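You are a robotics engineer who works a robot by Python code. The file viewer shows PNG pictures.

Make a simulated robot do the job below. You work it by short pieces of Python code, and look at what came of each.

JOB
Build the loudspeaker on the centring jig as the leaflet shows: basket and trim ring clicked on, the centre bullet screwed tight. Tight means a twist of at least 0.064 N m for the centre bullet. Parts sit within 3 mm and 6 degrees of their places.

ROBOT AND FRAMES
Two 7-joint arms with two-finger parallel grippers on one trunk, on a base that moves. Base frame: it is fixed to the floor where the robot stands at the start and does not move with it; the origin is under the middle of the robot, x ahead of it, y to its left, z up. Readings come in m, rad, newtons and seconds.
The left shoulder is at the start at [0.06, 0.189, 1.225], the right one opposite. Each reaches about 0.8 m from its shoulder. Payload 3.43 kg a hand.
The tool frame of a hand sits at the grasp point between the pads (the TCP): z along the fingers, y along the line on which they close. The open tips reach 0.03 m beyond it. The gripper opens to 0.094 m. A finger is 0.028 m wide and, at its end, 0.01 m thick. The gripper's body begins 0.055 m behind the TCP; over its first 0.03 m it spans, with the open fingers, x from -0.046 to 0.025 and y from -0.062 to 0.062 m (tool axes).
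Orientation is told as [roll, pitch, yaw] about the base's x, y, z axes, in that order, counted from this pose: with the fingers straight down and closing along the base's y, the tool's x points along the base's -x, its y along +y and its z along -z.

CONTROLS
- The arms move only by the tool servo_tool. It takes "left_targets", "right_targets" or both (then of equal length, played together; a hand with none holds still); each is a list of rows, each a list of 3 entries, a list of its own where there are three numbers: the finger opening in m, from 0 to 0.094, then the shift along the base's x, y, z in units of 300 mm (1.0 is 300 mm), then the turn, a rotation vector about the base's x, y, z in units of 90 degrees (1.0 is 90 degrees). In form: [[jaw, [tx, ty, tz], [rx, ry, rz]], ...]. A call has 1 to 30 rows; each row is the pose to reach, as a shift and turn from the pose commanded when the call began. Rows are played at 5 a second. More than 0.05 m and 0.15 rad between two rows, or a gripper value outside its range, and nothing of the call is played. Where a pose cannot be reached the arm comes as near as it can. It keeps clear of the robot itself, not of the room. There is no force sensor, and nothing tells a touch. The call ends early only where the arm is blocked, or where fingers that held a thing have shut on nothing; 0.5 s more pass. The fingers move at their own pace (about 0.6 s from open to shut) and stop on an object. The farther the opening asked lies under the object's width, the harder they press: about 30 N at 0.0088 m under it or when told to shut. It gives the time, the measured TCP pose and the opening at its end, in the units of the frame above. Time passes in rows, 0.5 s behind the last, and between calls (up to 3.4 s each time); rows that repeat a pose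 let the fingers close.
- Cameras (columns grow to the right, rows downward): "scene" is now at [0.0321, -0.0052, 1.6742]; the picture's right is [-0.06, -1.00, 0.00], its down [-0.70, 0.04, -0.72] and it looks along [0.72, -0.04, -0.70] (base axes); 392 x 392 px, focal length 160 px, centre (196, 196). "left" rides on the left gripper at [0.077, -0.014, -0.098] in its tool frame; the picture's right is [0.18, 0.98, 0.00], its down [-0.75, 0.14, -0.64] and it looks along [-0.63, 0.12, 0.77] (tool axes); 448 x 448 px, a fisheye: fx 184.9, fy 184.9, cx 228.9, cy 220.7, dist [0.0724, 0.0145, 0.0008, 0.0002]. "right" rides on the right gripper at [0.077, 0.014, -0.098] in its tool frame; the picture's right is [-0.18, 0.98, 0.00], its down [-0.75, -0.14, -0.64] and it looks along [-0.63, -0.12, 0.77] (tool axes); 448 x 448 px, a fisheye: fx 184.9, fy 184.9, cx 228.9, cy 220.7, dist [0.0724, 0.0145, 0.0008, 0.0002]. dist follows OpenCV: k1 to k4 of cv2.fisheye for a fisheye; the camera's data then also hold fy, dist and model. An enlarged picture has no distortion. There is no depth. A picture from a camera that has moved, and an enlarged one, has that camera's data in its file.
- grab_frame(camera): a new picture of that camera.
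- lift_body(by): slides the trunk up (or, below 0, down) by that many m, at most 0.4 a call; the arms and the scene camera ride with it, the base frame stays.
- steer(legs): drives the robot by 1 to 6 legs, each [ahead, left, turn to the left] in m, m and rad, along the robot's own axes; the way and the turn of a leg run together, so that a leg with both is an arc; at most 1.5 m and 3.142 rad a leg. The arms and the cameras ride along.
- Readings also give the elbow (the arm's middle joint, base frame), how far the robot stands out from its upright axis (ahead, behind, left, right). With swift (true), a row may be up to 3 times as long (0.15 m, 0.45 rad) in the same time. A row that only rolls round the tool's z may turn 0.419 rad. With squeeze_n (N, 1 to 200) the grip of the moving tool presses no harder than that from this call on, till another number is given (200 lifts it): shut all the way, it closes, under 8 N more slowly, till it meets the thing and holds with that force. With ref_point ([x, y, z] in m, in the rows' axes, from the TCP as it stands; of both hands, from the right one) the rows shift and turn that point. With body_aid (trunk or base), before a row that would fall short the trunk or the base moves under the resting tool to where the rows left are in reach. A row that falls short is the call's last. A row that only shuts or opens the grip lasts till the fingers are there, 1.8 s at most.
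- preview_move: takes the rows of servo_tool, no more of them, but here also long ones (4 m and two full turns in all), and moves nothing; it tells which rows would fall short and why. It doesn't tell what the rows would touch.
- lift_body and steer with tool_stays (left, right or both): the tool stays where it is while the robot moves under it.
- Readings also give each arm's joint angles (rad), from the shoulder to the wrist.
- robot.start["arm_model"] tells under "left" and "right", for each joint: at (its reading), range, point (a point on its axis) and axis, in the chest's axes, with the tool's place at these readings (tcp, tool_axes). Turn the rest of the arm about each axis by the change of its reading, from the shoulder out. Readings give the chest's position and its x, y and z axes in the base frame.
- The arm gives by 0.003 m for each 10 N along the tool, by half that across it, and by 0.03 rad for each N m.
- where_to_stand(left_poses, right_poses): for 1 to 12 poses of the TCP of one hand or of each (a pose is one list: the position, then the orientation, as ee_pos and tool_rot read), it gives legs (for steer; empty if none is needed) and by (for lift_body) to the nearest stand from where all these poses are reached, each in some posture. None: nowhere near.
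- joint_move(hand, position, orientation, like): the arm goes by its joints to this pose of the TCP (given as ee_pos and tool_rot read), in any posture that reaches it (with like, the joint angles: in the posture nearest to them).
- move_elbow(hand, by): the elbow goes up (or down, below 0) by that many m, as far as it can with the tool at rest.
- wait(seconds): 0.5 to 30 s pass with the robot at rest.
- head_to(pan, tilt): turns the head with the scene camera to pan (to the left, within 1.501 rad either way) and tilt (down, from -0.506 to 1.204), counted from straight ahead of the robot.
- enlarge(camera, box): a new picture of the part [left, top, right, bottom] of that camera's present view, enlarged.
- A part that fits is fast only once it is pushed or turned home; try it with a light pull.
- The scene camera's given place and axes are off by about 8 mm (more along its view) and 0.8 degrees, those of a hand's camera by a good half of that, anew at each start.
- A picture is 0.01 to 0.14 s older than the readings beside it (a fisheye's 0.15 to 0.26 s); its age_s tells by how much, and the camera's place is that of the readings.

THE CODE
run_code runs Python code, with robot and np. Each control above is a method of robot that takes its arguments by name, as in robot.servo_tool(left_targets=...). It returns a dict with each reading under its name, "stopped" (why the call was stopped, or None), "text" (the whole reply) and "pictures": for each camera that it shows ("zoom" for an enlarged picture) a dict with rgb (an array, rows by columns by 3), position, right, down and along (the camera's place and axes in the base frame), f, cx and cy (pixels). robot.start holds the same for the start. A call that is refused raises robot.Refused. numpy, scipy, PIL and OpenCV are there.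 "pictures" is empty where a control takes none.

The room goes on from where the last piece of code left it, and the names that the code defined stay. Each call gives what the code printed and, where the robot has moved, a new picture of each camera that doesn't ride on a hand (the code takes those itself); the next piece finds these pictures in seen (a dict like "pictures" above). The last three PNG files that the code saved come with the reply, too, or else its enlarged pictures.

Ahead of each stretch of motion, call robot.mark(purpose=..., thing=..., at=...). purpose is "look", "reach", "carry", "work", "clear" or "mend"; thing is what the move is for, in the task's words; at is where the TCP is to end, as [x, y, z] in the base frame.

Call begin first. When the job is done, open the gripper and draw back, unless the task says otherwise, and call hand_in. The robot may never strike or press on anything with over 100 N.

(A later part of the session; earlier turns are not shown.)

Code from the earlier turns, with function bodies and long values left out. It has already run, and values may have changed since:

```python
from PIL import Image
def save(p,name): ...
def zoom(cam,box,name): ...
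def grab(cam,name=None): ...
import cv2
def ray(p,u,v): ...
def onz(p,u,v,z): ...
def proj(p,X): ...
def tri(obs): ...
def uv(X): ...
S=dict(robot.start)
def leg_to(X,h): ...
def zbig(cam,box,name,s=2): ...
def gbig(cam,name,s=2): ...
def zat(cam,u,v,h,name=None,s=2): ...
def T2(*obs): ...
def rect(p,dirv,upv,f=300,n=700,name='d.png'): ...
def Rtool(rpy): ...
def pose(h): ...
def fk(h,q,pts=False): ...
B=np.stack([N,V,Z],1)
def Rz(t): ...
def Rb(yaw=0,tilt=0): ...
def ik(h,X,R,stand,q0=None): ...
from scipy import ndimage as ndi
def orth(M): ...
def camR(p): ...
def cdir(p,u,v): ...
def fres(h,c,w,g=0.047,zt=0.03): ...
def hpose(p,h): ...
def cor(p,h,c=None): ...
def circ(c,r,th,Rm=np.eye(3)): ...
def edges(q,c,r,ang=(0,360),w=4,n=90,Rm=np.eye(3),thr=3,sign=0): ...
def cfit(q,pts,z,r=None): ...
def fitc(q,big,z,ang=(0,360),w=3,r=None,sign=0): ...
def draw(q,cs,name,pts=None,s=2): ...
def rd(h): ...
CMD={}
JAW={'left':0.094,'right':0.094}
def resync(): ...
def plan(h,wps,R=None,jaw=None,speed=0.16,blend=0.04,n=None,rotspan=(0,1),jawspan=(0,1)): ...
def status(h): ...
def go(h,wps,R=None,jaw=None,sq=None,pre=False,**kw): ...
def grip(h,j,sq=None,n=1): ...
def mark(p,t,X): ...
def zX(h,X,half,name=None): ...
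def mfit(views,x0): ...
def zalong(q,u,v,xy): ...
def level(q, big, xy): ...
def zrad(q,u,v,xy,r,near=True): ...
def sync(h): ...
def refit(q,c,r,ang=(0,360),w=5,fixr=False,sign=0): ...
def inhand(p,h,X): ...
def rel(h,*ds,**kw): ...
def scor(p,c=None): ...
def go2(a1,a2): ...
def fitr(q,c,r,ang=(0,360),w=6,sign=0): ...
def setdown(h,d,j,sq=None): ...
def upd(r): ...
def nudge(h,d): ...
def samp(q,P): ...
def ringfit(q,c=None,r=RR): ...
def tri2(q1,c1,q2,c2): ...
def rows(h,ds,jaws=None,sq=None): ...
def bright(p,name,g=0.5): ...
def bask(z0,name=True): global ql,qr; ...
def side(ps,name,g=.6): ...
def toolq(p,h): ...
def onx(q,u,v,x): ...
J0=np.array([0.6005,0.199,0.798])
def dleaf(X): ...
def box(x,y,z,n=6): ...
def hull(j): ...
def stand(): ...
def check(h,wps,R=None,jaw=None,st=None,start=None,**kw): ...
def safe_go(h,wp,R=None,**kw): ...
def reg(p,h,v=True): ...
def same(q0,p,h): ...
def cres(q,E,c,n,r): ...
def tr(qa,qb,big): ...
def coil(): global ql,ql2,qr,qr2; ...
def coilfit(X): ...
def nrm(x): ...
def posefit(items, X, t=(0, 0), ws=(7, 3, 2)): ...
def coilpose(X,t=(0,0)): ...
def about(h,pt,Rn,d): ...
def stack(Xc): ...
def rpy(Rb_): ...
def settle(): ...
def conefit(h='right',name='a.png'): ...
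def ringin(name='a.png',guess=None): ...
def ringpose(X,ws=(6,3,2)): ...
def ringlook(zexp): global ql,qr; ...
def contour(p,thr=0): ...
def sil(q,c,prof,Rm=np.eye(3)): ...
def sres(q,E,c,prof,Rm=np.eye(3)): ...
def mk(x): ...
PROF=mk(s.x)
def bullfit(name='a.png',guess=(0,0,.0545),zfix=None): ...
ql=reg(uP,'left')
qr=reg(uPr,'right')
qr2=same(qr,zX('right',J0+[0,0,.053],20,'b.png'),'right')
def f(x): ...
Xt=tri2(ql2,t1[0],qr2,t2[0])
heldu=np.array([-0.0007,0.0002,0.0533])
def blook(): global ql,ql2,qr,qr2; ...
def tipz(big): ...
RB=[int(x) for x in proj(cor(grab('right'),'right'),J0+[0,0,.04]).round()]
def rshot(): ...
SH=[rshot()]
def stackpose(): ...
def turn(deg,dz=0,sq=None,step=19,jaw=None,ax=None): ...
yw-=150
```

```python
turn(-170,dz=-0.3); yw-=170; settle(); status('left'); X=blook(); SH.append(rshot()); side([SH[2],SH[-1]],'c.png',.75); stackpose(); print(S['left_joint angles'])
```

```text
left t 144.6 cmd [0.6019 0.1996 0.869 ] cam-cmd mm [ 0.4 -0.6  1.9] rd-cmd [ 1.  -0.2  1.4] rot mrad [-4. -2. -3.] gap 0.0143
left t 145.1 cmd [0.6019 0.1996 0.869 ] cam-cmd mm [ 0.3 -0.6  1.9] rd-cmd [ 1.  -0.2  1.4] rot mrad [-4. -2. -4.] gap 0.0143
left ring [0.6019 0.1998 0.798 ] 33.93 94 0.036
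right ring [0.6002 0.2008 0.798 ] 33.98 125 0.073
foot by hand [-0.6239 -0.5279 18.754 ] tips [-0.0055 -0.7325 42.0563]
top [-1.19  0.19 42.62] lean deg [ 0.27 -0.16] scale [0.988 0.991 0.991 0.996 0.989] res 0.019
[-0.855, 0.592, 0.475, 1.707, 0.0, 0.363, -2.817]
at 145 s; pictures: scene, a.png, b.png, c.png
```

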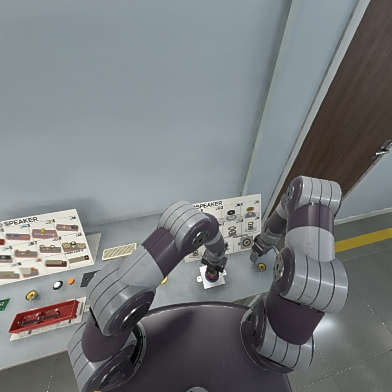

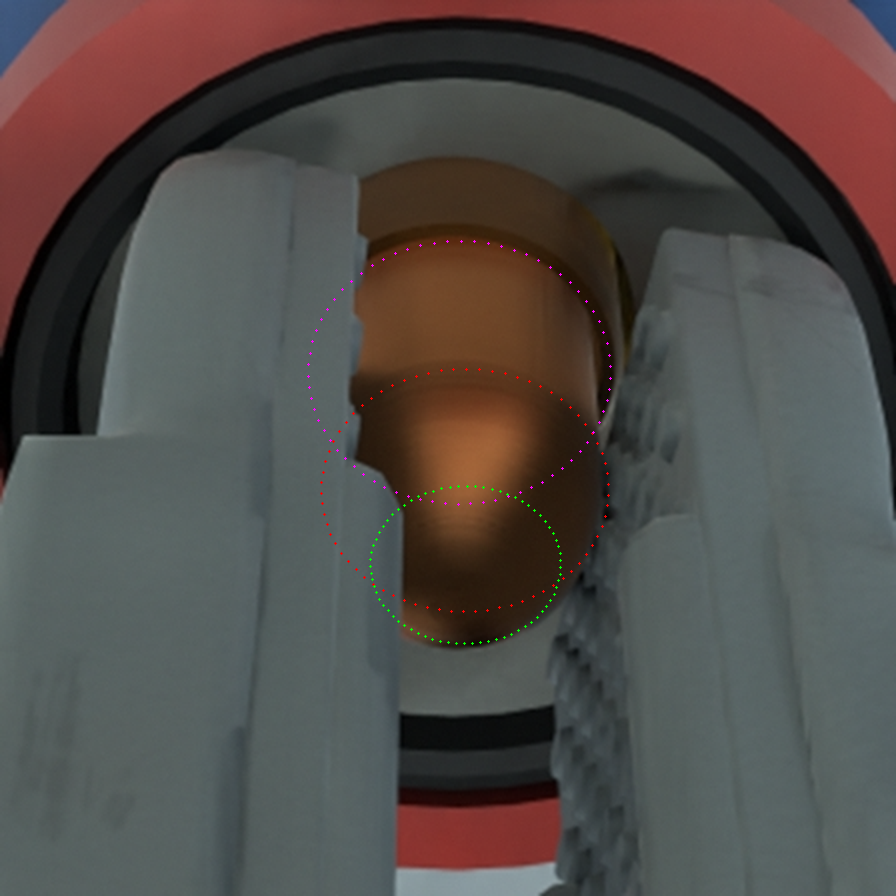

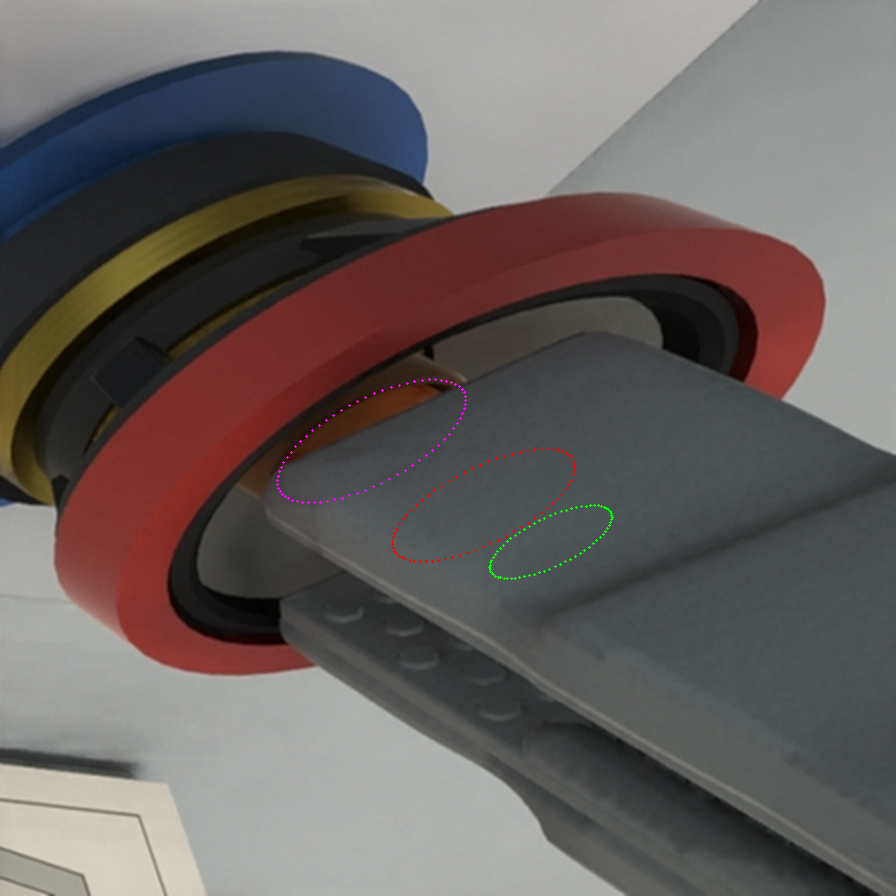

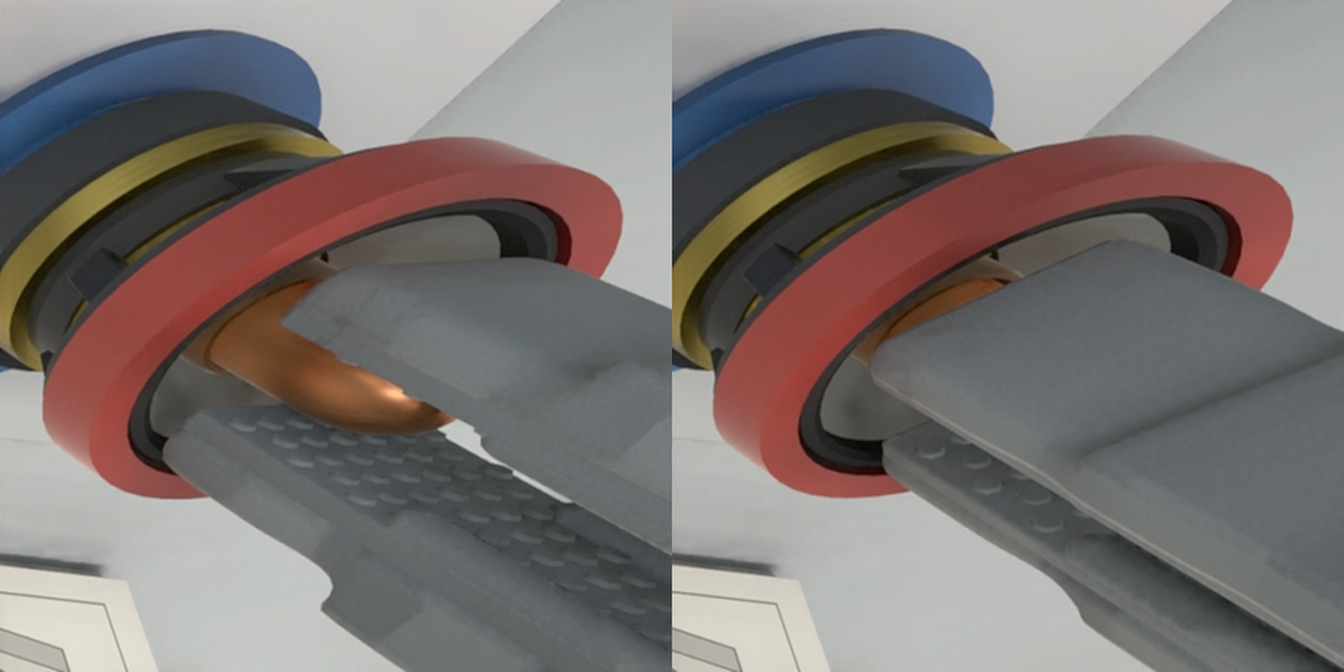

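```python
def reopen(deg=320,up=2.0,unload=1.6):
    global yw
    rows('left',[[0,0,unload],[0,0,unload]],jaws=[0,0.0198])
    turn(deg,dz=up,step=22); yw+=deg; settle(); status('left')
reopen(); X=blook(); SH.append(rshot()); side([SH[2],SH[-1]],'c.png',.75); stackpose()
```

```text
left t 145.7 cmd [0.6019 0.1996 0.8706] cam-cmd mm [-1.5  0.8 -0.4] rd-cmd [0.3 0.6 0.2] rot mrad [-1. -3. -3.] gap 0.0195
left t 149.3 cmd [0.6016 0.1992 0.8726] cam-cmd mm [ 0.3 -0.7 -0.3] rd-cmd [ 0.2 -1.1  0.4] rot mrad [4. 1. 5.] gap 0.0195
left t 149.8 cmd [0.6016 0.1992 0.8726] cam-cmd mm [-0.6 -0.4 -0.2] rd-cmd [ 0.1 -1.1  0.4] rot mrad [ 3.  1. -0.] gap 0.0195
left ring [0.6013 0.1991 0.798 ] 33.87 94 0.044
right ring [0.6003 0.2009 0.798 ] 33.98 125 0.086
foot by hand [-0.8235  0.8436 20.5027] tips [-0.4906  0.1201 43.8005]
top [-1.23 -0.09 42.85] lean deg [ 0.33 -0.23] scale [0.984 0.987 0.989 0.996 0.989] res 0.023
at 150 s; pictures: scene, a.png, b.png, c.png
```

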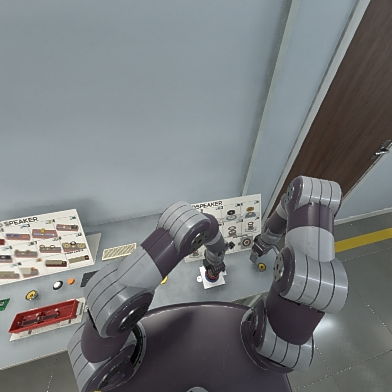

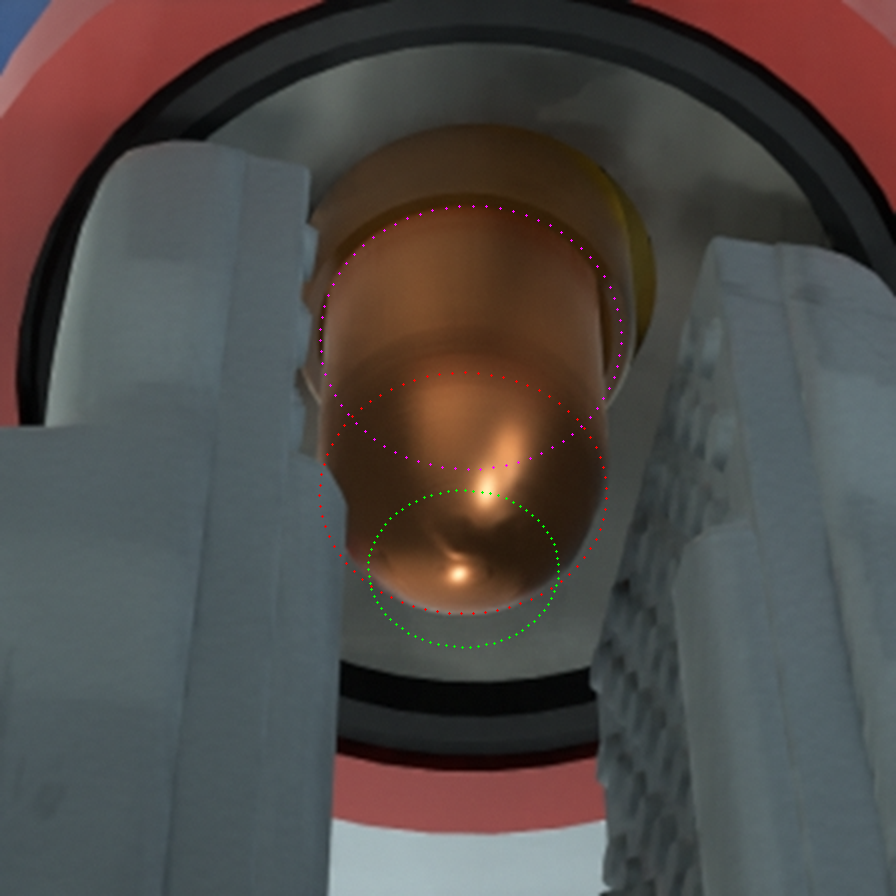

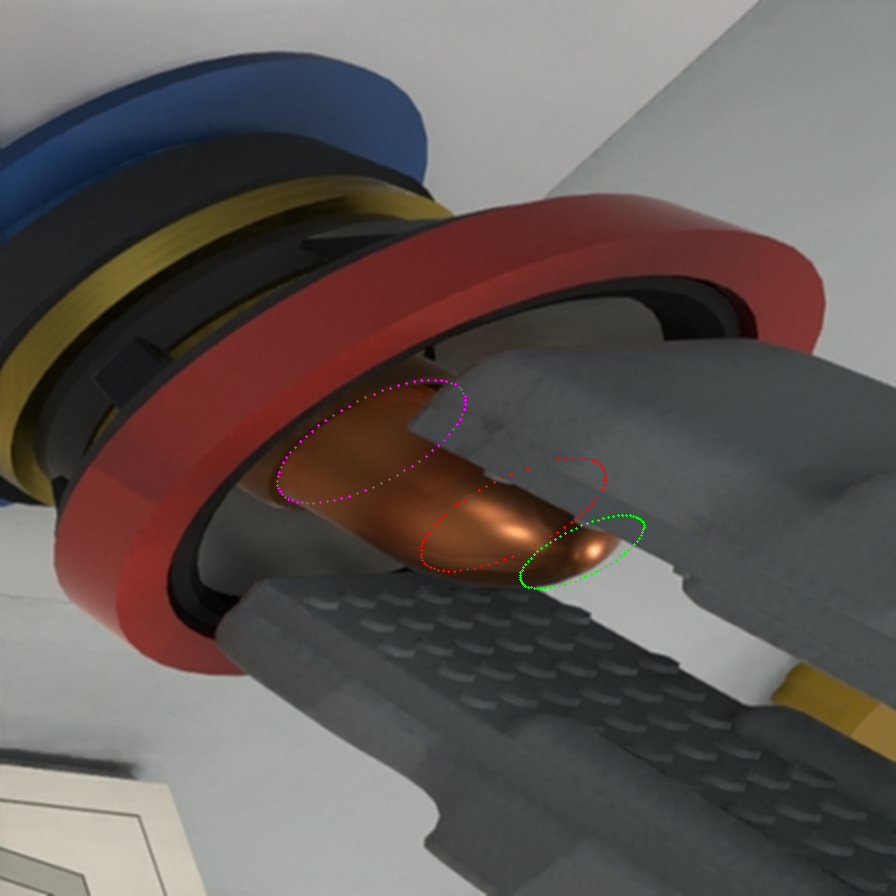

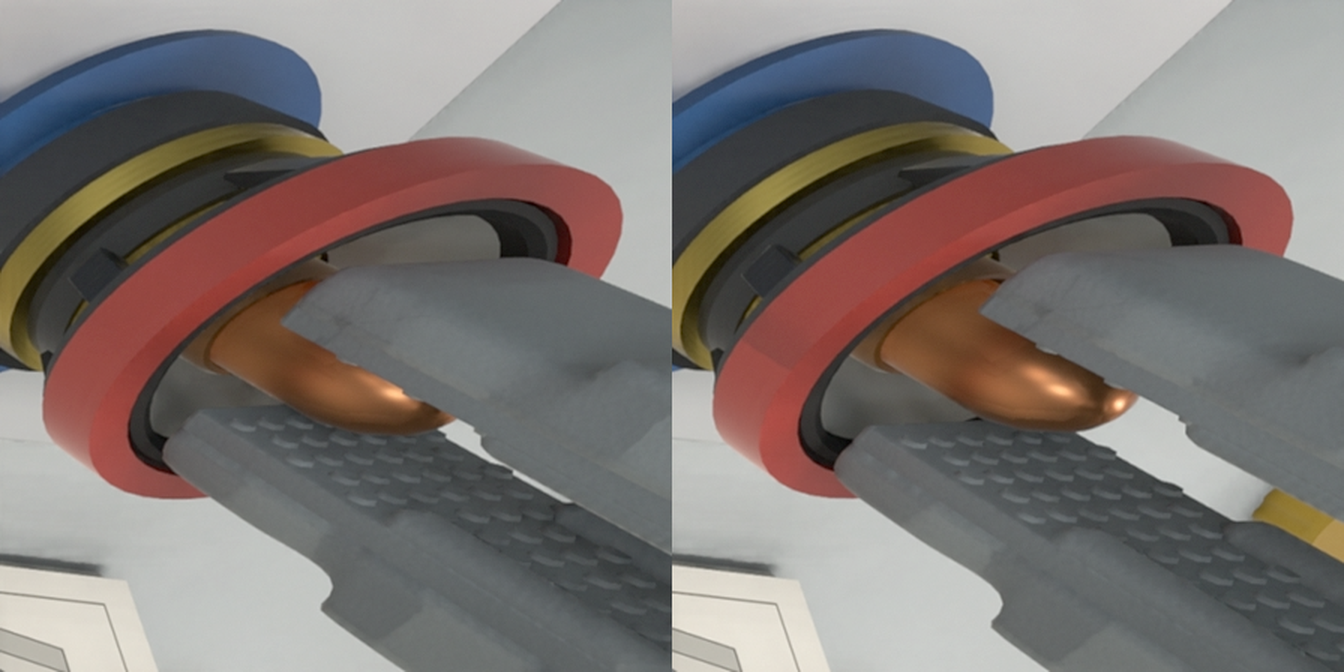

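```python
def crops(ps,name,box=(215,235,325,305),s=6):
    ims=[np.array(Image.fromarray(p['rgb'].astype(np.uint8)).crop(box).resize(((box[2]-box[0])*s,(box[3]-box[1])*s),Image.BICUBIC)) for p in ps]
    im=np.vstack(ims); im[:,::60]=(0,255,0); im[::60,:]=(0,255,0); Image.fromarray(im).save(name)
crops([SH[2],SH[-1]],'a.png')
def tippos(p):
    out=[]
    for x0,y0 in ((285,274),(283,276),(288,272.5)):
        t=np.arange(0,30,.1); c=samp(p,np.c_[x0+t*.87,y0+t*.49]); g=ndi.gaussian_filter1d(c[:,2],6,order=1); out.append(t[g.argmax()])
    t=np.arange(0,20,.1); c=samp(p,np.c_[402+t*.87,150+t*.49]); g=ndi.gaussian_filter1d(c[:,2],6,order=1)
    return np.round(out,1),round(t[g.argmax()],1)
for i in (1,2,-1): print(tippos(SH[i]))
q=cor(SH[-1],'right'); print(proj(q,J0+[0,0,.058])-proj(q,J0+[0,0,.057]))
```

```text
(array([20.6, 19.2, 20.5]), np.float64(16.3))
(array([16.8, 15.5, 16.8]), np.float64(13.8))
(array([11.7, 10.3, 11.4]), np.float64(12.4))
[5.2837 2.8132]
at 150 s; pictures: a.png
```

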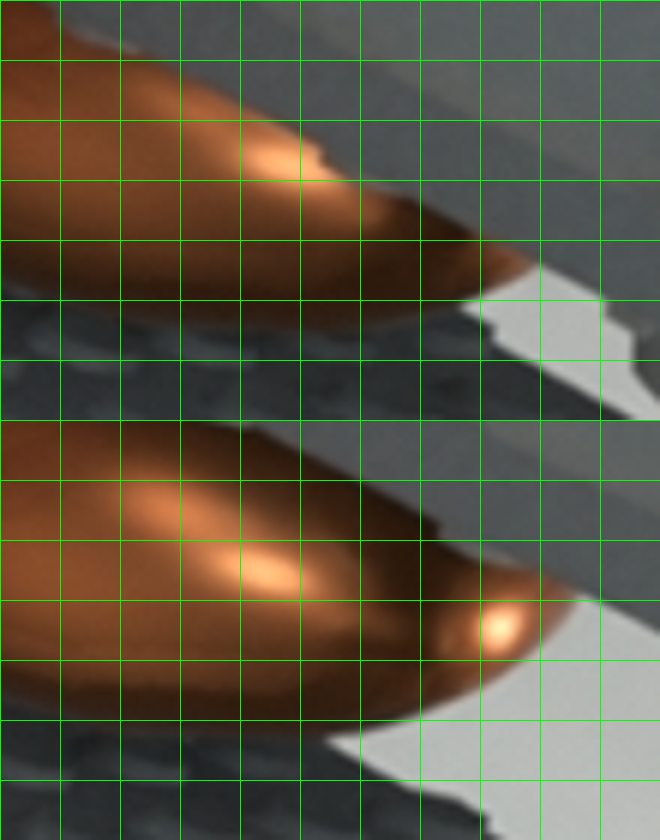

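```python
heldu=np.array([-0.0003,0.0001,0.0533])
def tipnow(p):
    t=np.arange(0,45,.1); c=samp(p,np.c_[272+t*.883,258+t*.47]); g=ndi.gaussian_filter1d(c[:,2]-0.6*c[:,0],6,order=1); return round(t[g.argmax()],1),tippos(p)[1]
def spoke(p,p0):
    a_=cv2.cvtColor(p['rgb'].astype(np.uint8),cv2.COLOR_RGB2GRAY); b_=cv2.cvtColor(p0['rgb'].astype(np.uint8),cv2.COLOR_RGB2GRAY)
    sl=(slice(168,200),slice(46,86)); return round(float(np.corrcoef(a_[sl].ravel(),b_[sl].ravel())[0,1]),2)
def stroke(down=0.0,up=0.0,deg=325,sq=15):
    global yw
    rows('left',[[0,0,-down],[0,0,-down]] if down else [[0,0,0]],jaws=[JAW['left'],0.0] if down else [0.0],sq=sq)
    turn(-deg,dz=-0.7*deg/360,step=22); yw-=deg
    grip('left',0.0198); turn(deg,dz=up,step=22); yw+=deg
    SH.append(rshot()); print('tip',tipnow(SH[-1]),'spoke',spoke(SH[-1],SH[-2])); return tipnow(SH[-2])[0]-tipnow(SH[-1])[0],spoke(SH[-1],SH[-2])
print(tipnow(SH[-1]))
adv,sp_=stroke(down=2.0,deg=320)
if adv>2.3 and sp_>0.8: adv,sp_=stroke(deg=320)
X=blook(); side(SH[-2:],'c.png',.75); stackpose()
```

```text
(np.float64(34.6), np.float64(12.4))
left t 150.7 cmd [0.6016 0.1992 0.8706] cam-cmd mm [-0.3 -0.9  0.1] rd-cmd [ 0.8 -0.3  1.6] rot mrad [-1.  1. -2.] gap 0.0147
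left t 154.3 cmd [0.6017 0.1994 0.87  ] cam-cmd mm [-0.3  0.5  1.2] rd-cmd [ 0.6 -0.4  1.7] rot mrad [ 3. -1. -4.] gap 0.0146
left t 155.2 cmd [0.6017 0.1994 0.87  ] cam-cmd mm [-1.4  0.5  2. ] rd-cmd [-0.3  1.2  0.3] rot mrad [-4.  3. -5.] gap 0.0195
left t 158.9 cmd [0.6016 0.1992 0.87  ] cam-cmd mm [-1.5 -0.8 -0.1] rd-cmd [-0.3 -0.2  1.1] rot mrad [4. 0. 3.] gap 0.0195
tip (np.float64(30.8), np.float64(9.1)) spoke 0.93
left t 159.7 cmd [0.6016 0.1992 0.87  ] cam-cmd mm [ 0.8 -0.  -1.5] rd-cmd [-0.4 -0.2  0.6] rot mrad [2. 1. 1.] gap 0.0142
left t 163.2 cmd [0.6017 0.1994 0.8694] cam-cmd mm [0.2 0.1 0.4] rd-cmd [0.1 0.9 0.6] rot mrad [ 4.  3. -5.] gap 0.0143
left t 163.8 cmd [0.6017 0.1994 0.8694] cam-cmd mm [0.1 0.3 0.8] rd-cmd [-0.1  1.2  1.1] rot mrad [ 5.  3. -4.] gap 0.02
left t 167.4 cmd [0.6016 0.1992 0.8694] cam-cmd mm [ 1.5 -0.4  0.4] rd-cmd [-0.9  0.4  0.2] rot mrad [-0. -1.  6.] gap 0.0199
tip (np.float64(30.1), np.float64(6.1)) spoke 0.81
left ring [0.6035 0.199  0.798 ] 33.93 92 0.048
right ring [0.6003 0.2007 0.798 ] 33.96 119 0.084
foot by hand [-0.7543  0.3984 17.6374] tips [-0.6157  0.1235 40.9375]
top [-0.41 -0.54 43.09] lean deg [ 0.3  -0.14] scale [0.978 0.981 0.986 0.997 0.991] res 0.025
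at 167 s; pictures: scene, a.png, b.png, c.png
```

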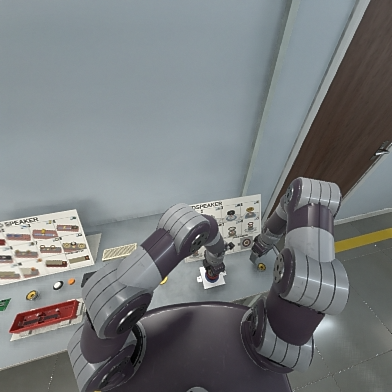

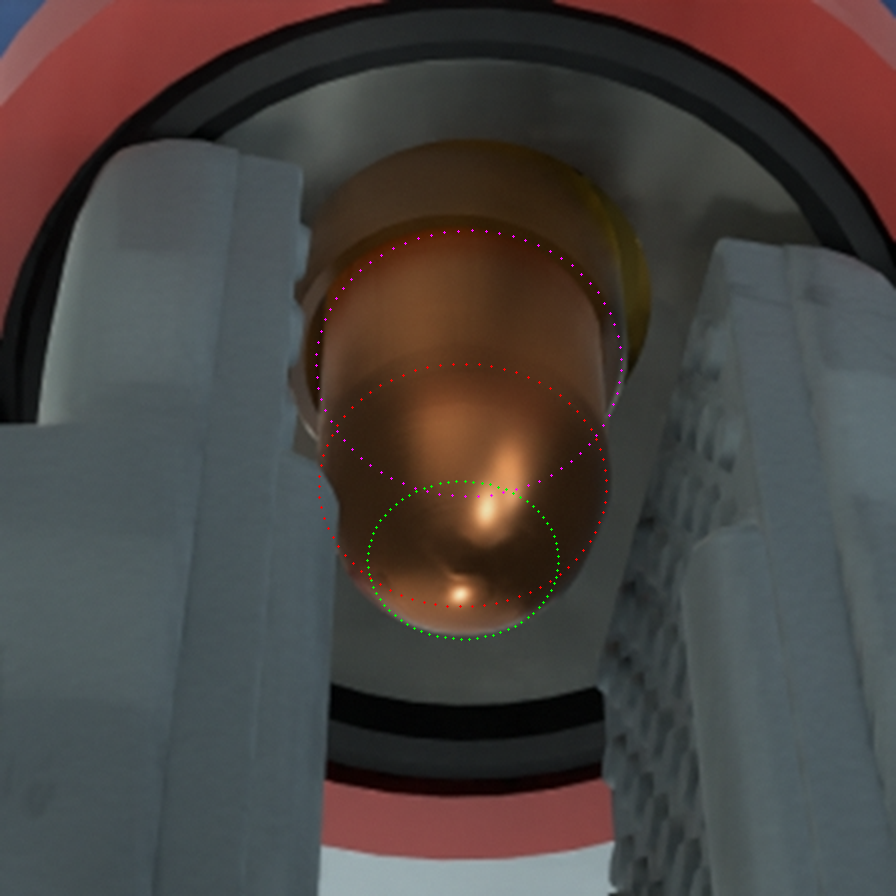

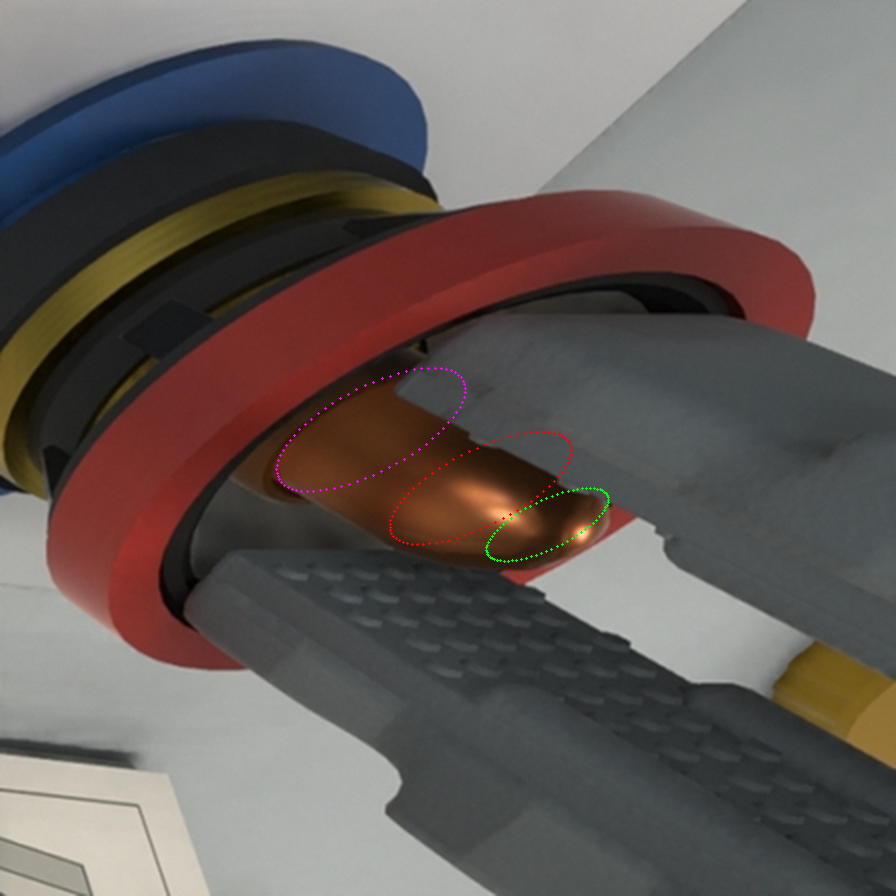

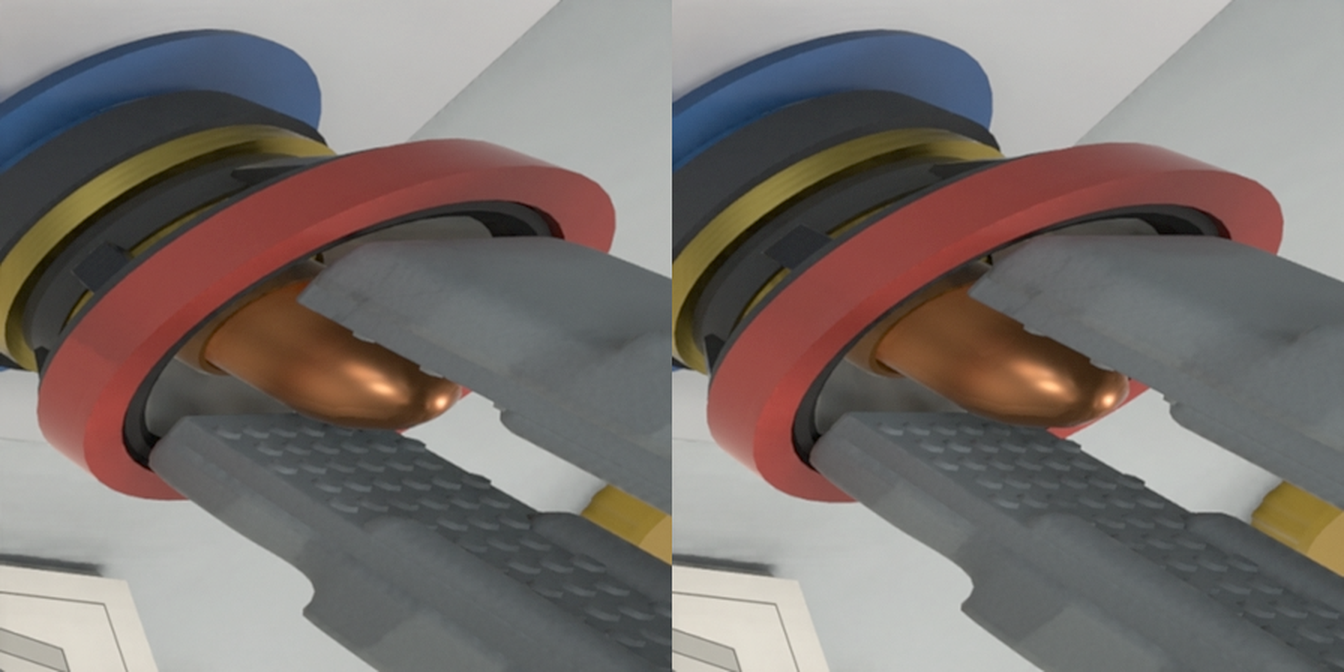

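```python
X=blook(); print(stackpose())
side(SH[-3:]+[rshot()],'c.png')
print(len(SH), PROF, heldu, Xt, RB)
```

```text
left ring [0.6035 0.199  0.798 ] 33.93 92 0.05
right ring [0.6003 0.2007 0.798 ] 33.96 118 0.082
foot by hand [-0.7545  0.3984 17.6399] tips [-0.6159  0.1234 40.94  ]
top [-0.41 -0.54 43.09] lean deg [ 0.3  -0.14] scale [0.978 0.981 0.986 0.998 0.992] res 0.024
(array([0.6001, 0.1985, 0.8411]), array([[ 1.    ,  0.    ,  0.0052],
       [ 0.    ,  1.    , -0.0024],
       [-0.0052,  0.0024,  1.    ]]), array([0.0024, 0.0052]))
8 [[0.0076 0.    ]
 [0.0076 0.029 ]
 [0.0068 0.0323]
 [0.0049 0.0357]
 [0.0008 0.0391]] [-0.0003  0.0001  0.0533] [0.5996 0.1989 0.833 ] [413, 206]
at 167 s; pictures: a.png, b.png
```

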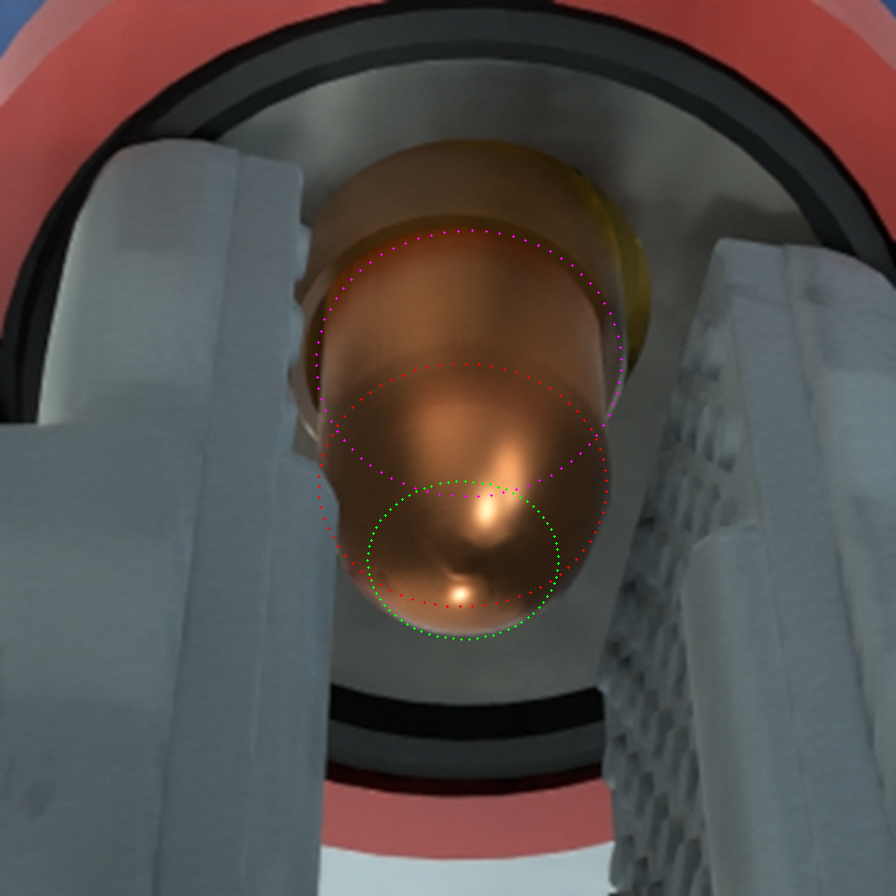

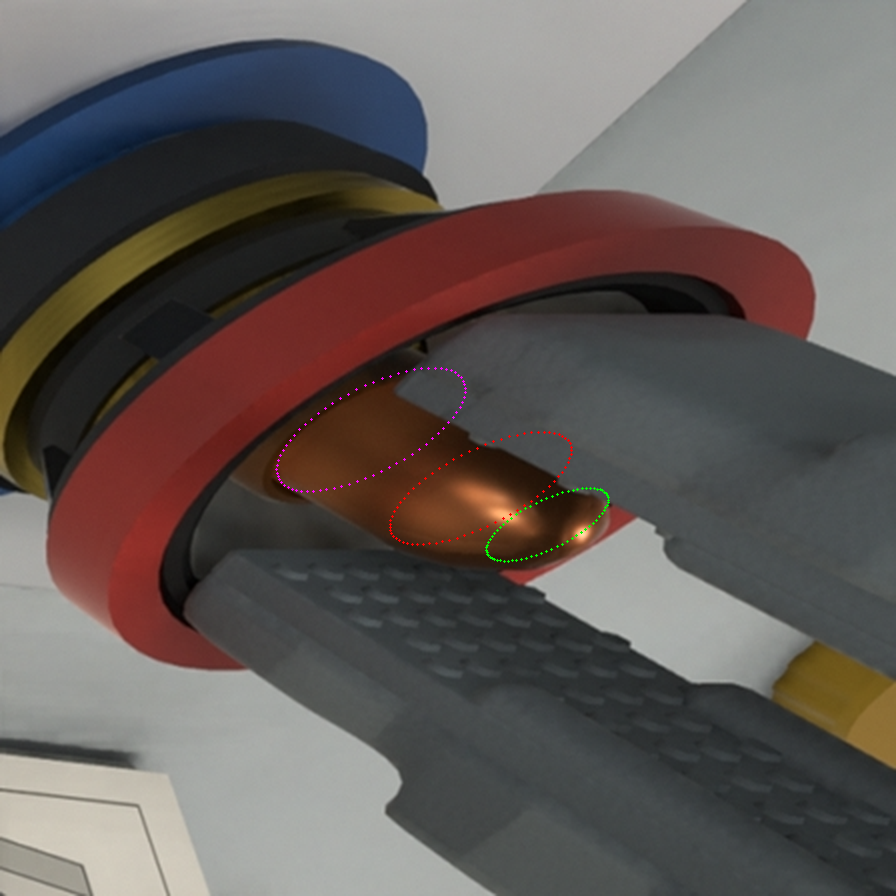

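```python
print([p['rgb'].shape for p in SH])
side(SH[-4:-2],'a.png'); side(SH[-2:],'b.png')
```

```text
[(448, 448, 3), (448, 448, 3), (448, 448, 3), (448, 448, 3), (448, 448, 3), (448, 448, 3), (448, 448, 3), (448, 448, 3)]
at 167 s; pictures: a.png, b.png
```

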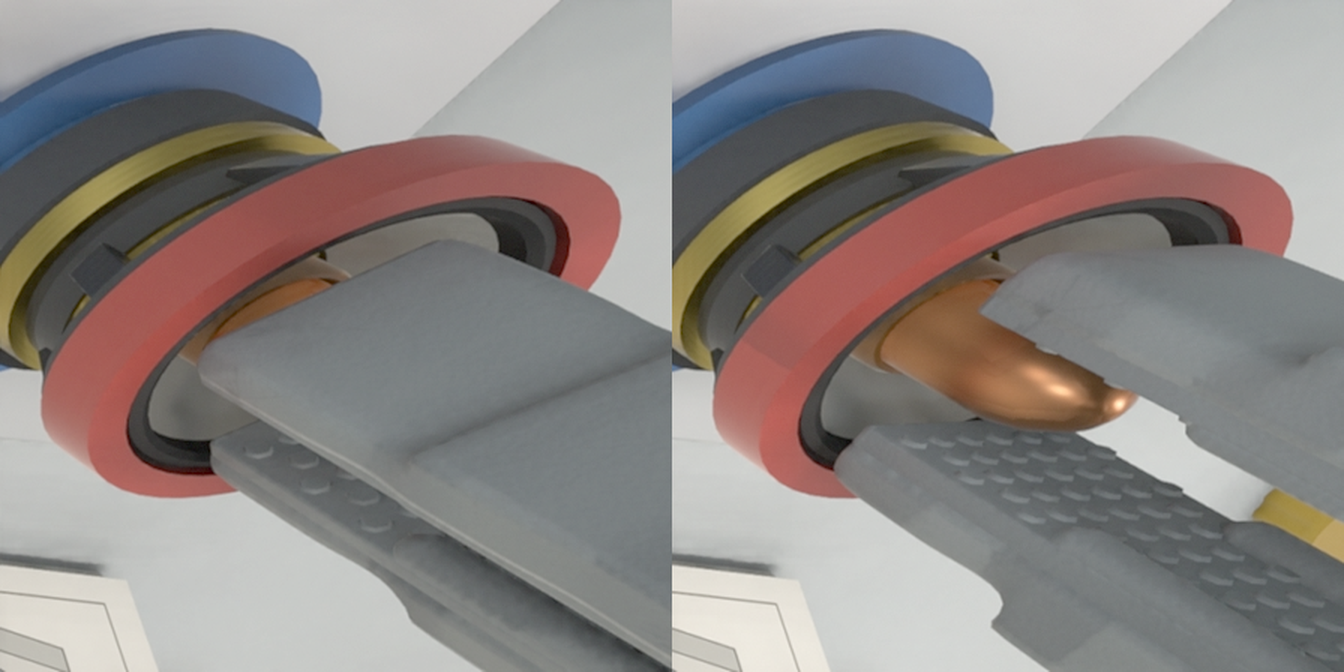

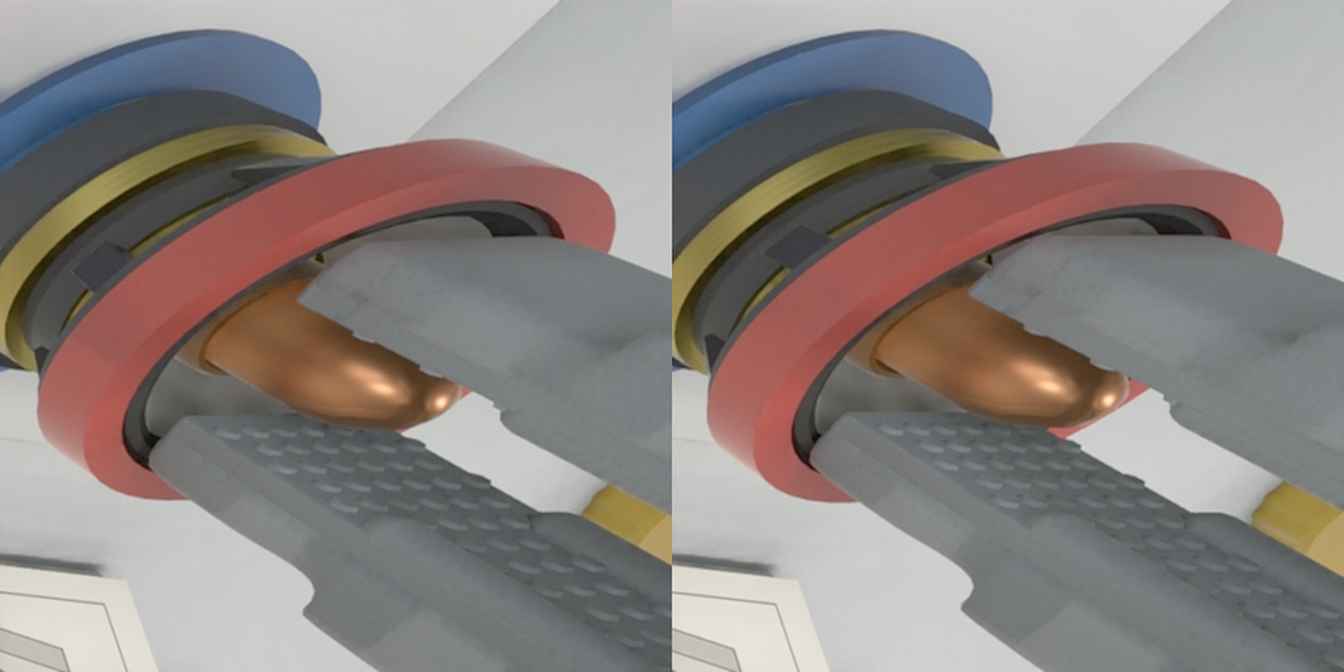

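```python
def ana(p,q_,name,s=2):
    a=cv2.cvtColor(p['rgb'].astype(np.uint8),cv2.COLOR_RGB2GRAY).astype(float); b=cv2.cvtColor(q_['rgb'].astype(np.uint8),cv2.COLOR_RGB2GRAY).astype(float)
    a=255*(a/255)**.6; b=255*(b/255)**.6
    d=np.clip(128+4*(b-a*b.mean()/a.mean()),0,255).astype(np.uint8)
    Image.fromarray(d).resize((448*s,448*s),Image.LANCZOS).save(name)
ana(SH[5],SH[6],'a.png'); ana(SH[6],SH[7],'b.png')
print([np.round(p['position'],4) for p in SH])
```

```text
[array([ 0.3869, -0.3679,  0.981 ]), array([ 0.3869, -0.3679,  0.981 ]), array([ 0.3868, -0.3678,  0.981 ]), array([ 0.3869, -0.3678,  0.9811]), array([ 0.387 , -0.3679,  0.9811]), array([ 0.387 , -0.3679,  0.9811]), array([ 0.387 , -0.3679,  0.981 ]), array([ 0.387 , -0.3679,  0.981 ])]
at 167 s; pictures: a.png, b.png
```

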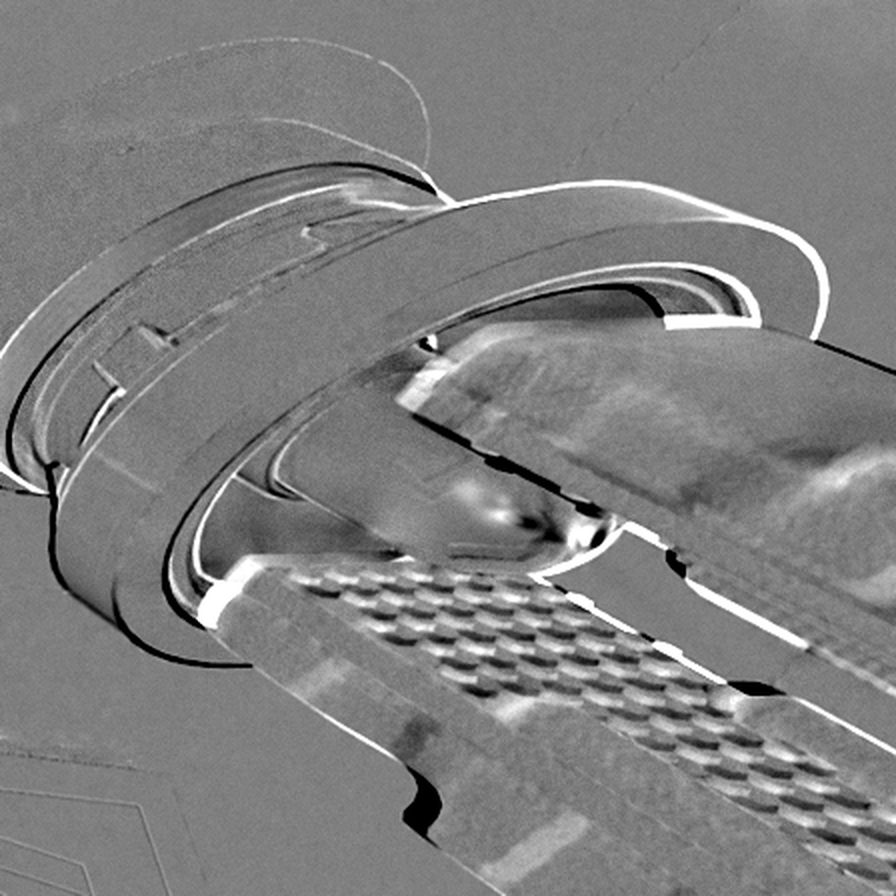

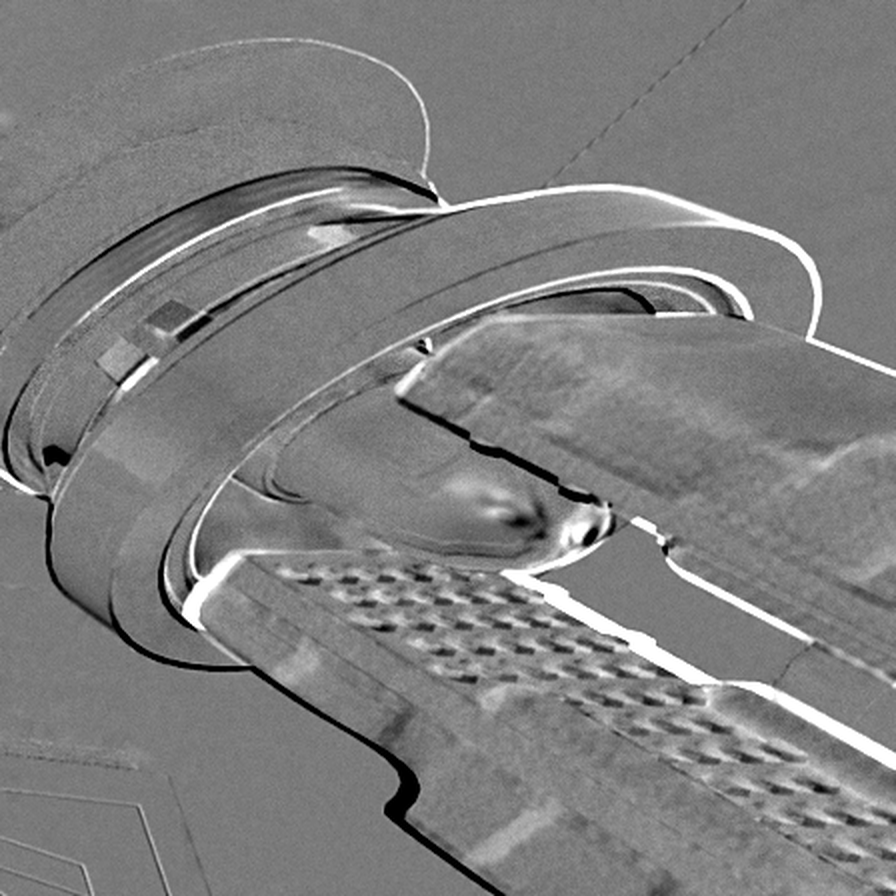

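```python
mark('work','centre bullet',CMD['left'][0])
print(stroke(-1.3,0.62,320,15)); settle(); SH[-1]=rshot(); status('left')
ana(SH[-2],SH[-1],'c.png'); X=blook(); stackpose()
```

```text
left t 168.5 cmd [0.6016 0.1992 0.8707] cam-cmd mm [ 0.1 -0.3  0.1] rd-cmd [ 0.5 -0.6  0.4] rot mrad [4. 2. 2.] gap 0.0137
left t 172.3 cmd [0.6017 0.1994 0.8701] cam-cmd mm [-0.2 -1.1  0.4] rd-cmd [-0.4 -0.1  0.2] rot mrad [ 4. -0. -2.] gap 0.0139
left t 173.0 cmd [0.6017 0.1994 0.8701] cam-cmd mm [-1.3  0.9  0.8] rd-cmd [-0.5  0.3  0.6] rot mrad [-2.  3. -2.] gap 0.0202
left t 176.7 cmd [0.6016 0.1992 0.8707] cam-cmd mm [-1.7 -0.4 -1.6] rd-cmd [-0.4 -0.1 -0.7] rot mrad [ 1.  2. -1.] gap 0.0202
tip (np.float64(29.9), np.float64(7.6)) spoke 0.84
(np.float64(0.20000000000000284), 0.84)
left t 177.2 cmd [0.6016 0.1992 0.8707] cam-cmd mm [-1.7 -0.2 -1.5] rd-cmd [-0.5  0.2 -0.6] rot mrad [ 3.  3. -1.] gap 0.0202
left ring [0.6008 0.1984 0.798 ] 33.71 92 0.047
right ring [0.6003 0.2008 0.798 ] 33.97 125 0.082
foot by hand [-1.2063  0.9827 17.8337] tips [-0.9935  0.6427 41.1324]
top [-0.43 -0.24 42.85] lean deg [ 0.3  -0.34] scale [0.983 0.987 0.988 0.994 0.986] res 0.027
at 177 s; pictures: scene, c.png, a.png, b.png
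```

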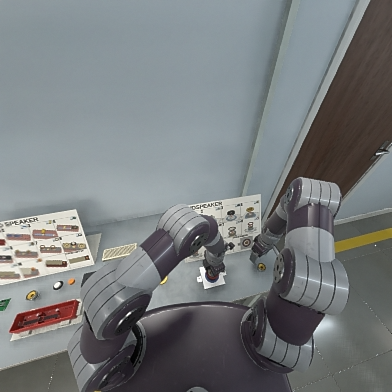

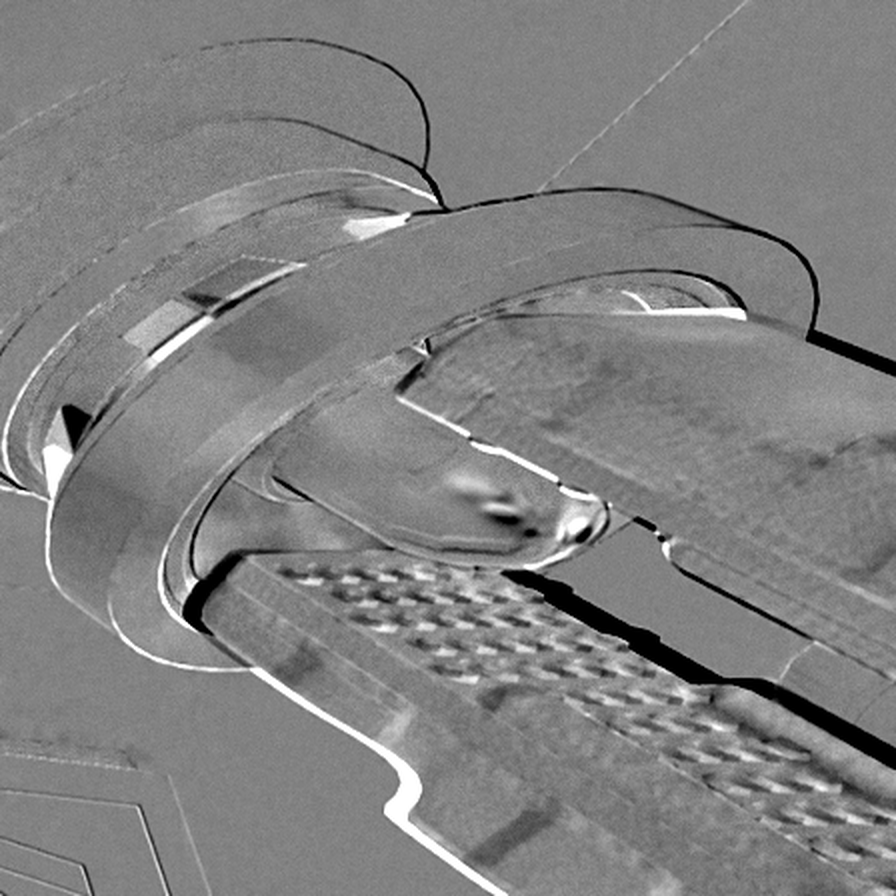

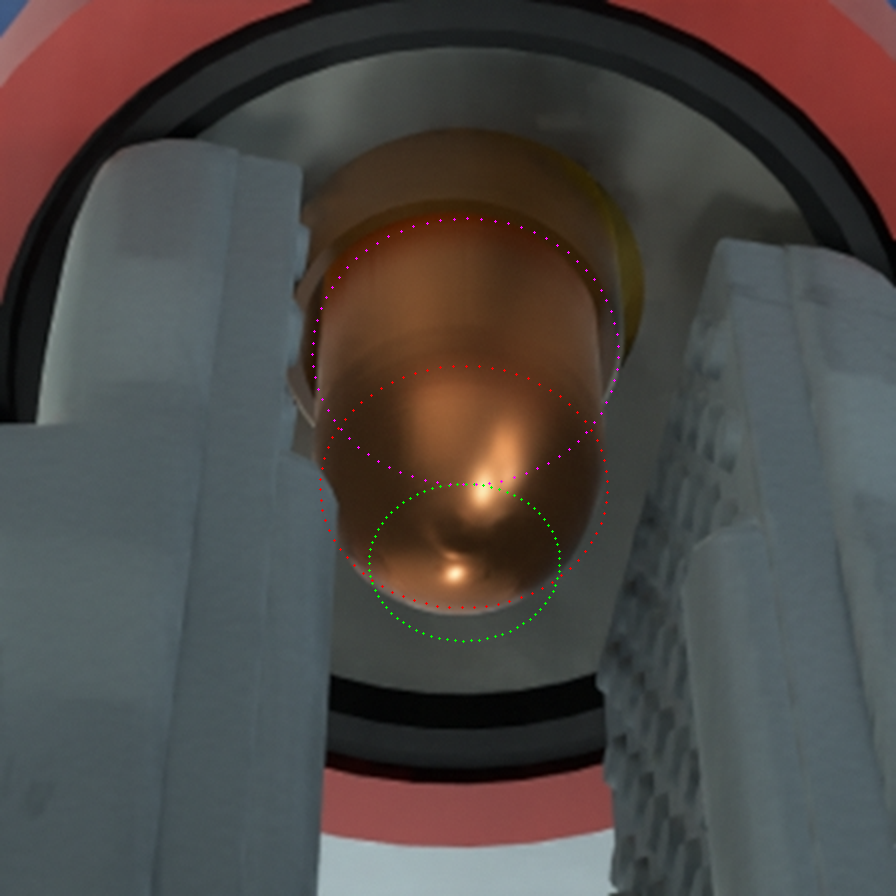

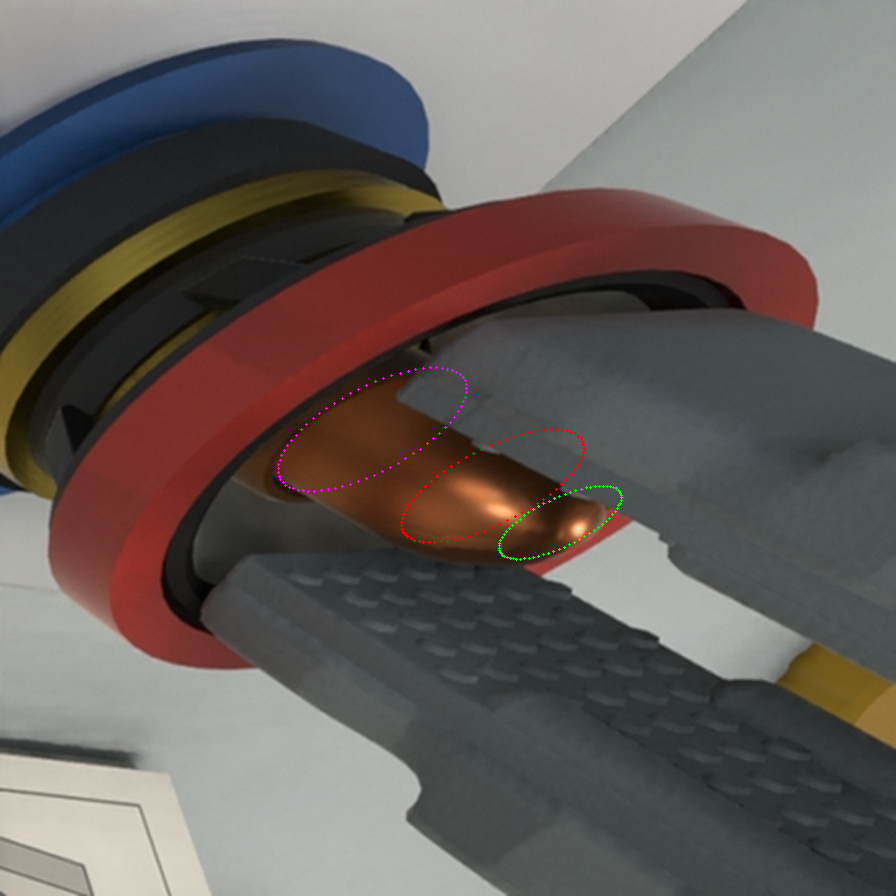

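```python
def hl(p):
    im=ndi.gaussian_filter(p['rgb'][...,2].astype(float),1.0); out=[]
    for (x0,x1,y0,y1) in ((278,299,255,276),(238,270,248,270)):
        sub=im[y0:y1,x0:x1]; yy,xx=np.unravel_index(sub.argmax(),sub.shape); yy+=y0; xx+=x0
        s_=im[yy-5:yy+6,xx-5:xx+6]; w=np.clip(s_-(s_.max()-25),0,None); gy,gx=np.mgrid[yy-5:yy+6,xx-5:xx+6]
        out+= [(w*gx).sum()/w.sum(),(w*gy).sum()/w.sum()]
    t=np.arange(0,20,.05); c=samp(p,np.c_[197+t*.883,56+t*.47]); g=ndi.gaussian_filter1d(c[:,0],12,order=1); 
    t2=np.arange(0,20,.05); c=samp(p,np.c_[140+t2*0,10+t2]); g2=ndi.gaussian_filter1d(c[:,0],12,order=1)
    return np.round(out+[t[g.argmax()],t2[g2.argmin()]],2)
for p in SH[5:]: print(hl(p))
crops(SH[5:],'a.png',box=(230,235,325,290),s=5)
```

```text
[298.05 269.18 258.35 259.78  19.05   9.2 ]
[299.33 277.12 254.32 258.45  19.     9.3 ]
[298.86 276.65 251.64 257.03  18.65   9.45]
[298.88 276.76 250.05 254.86  19.05   9.25]
at 177 s; pictures: a.png
```

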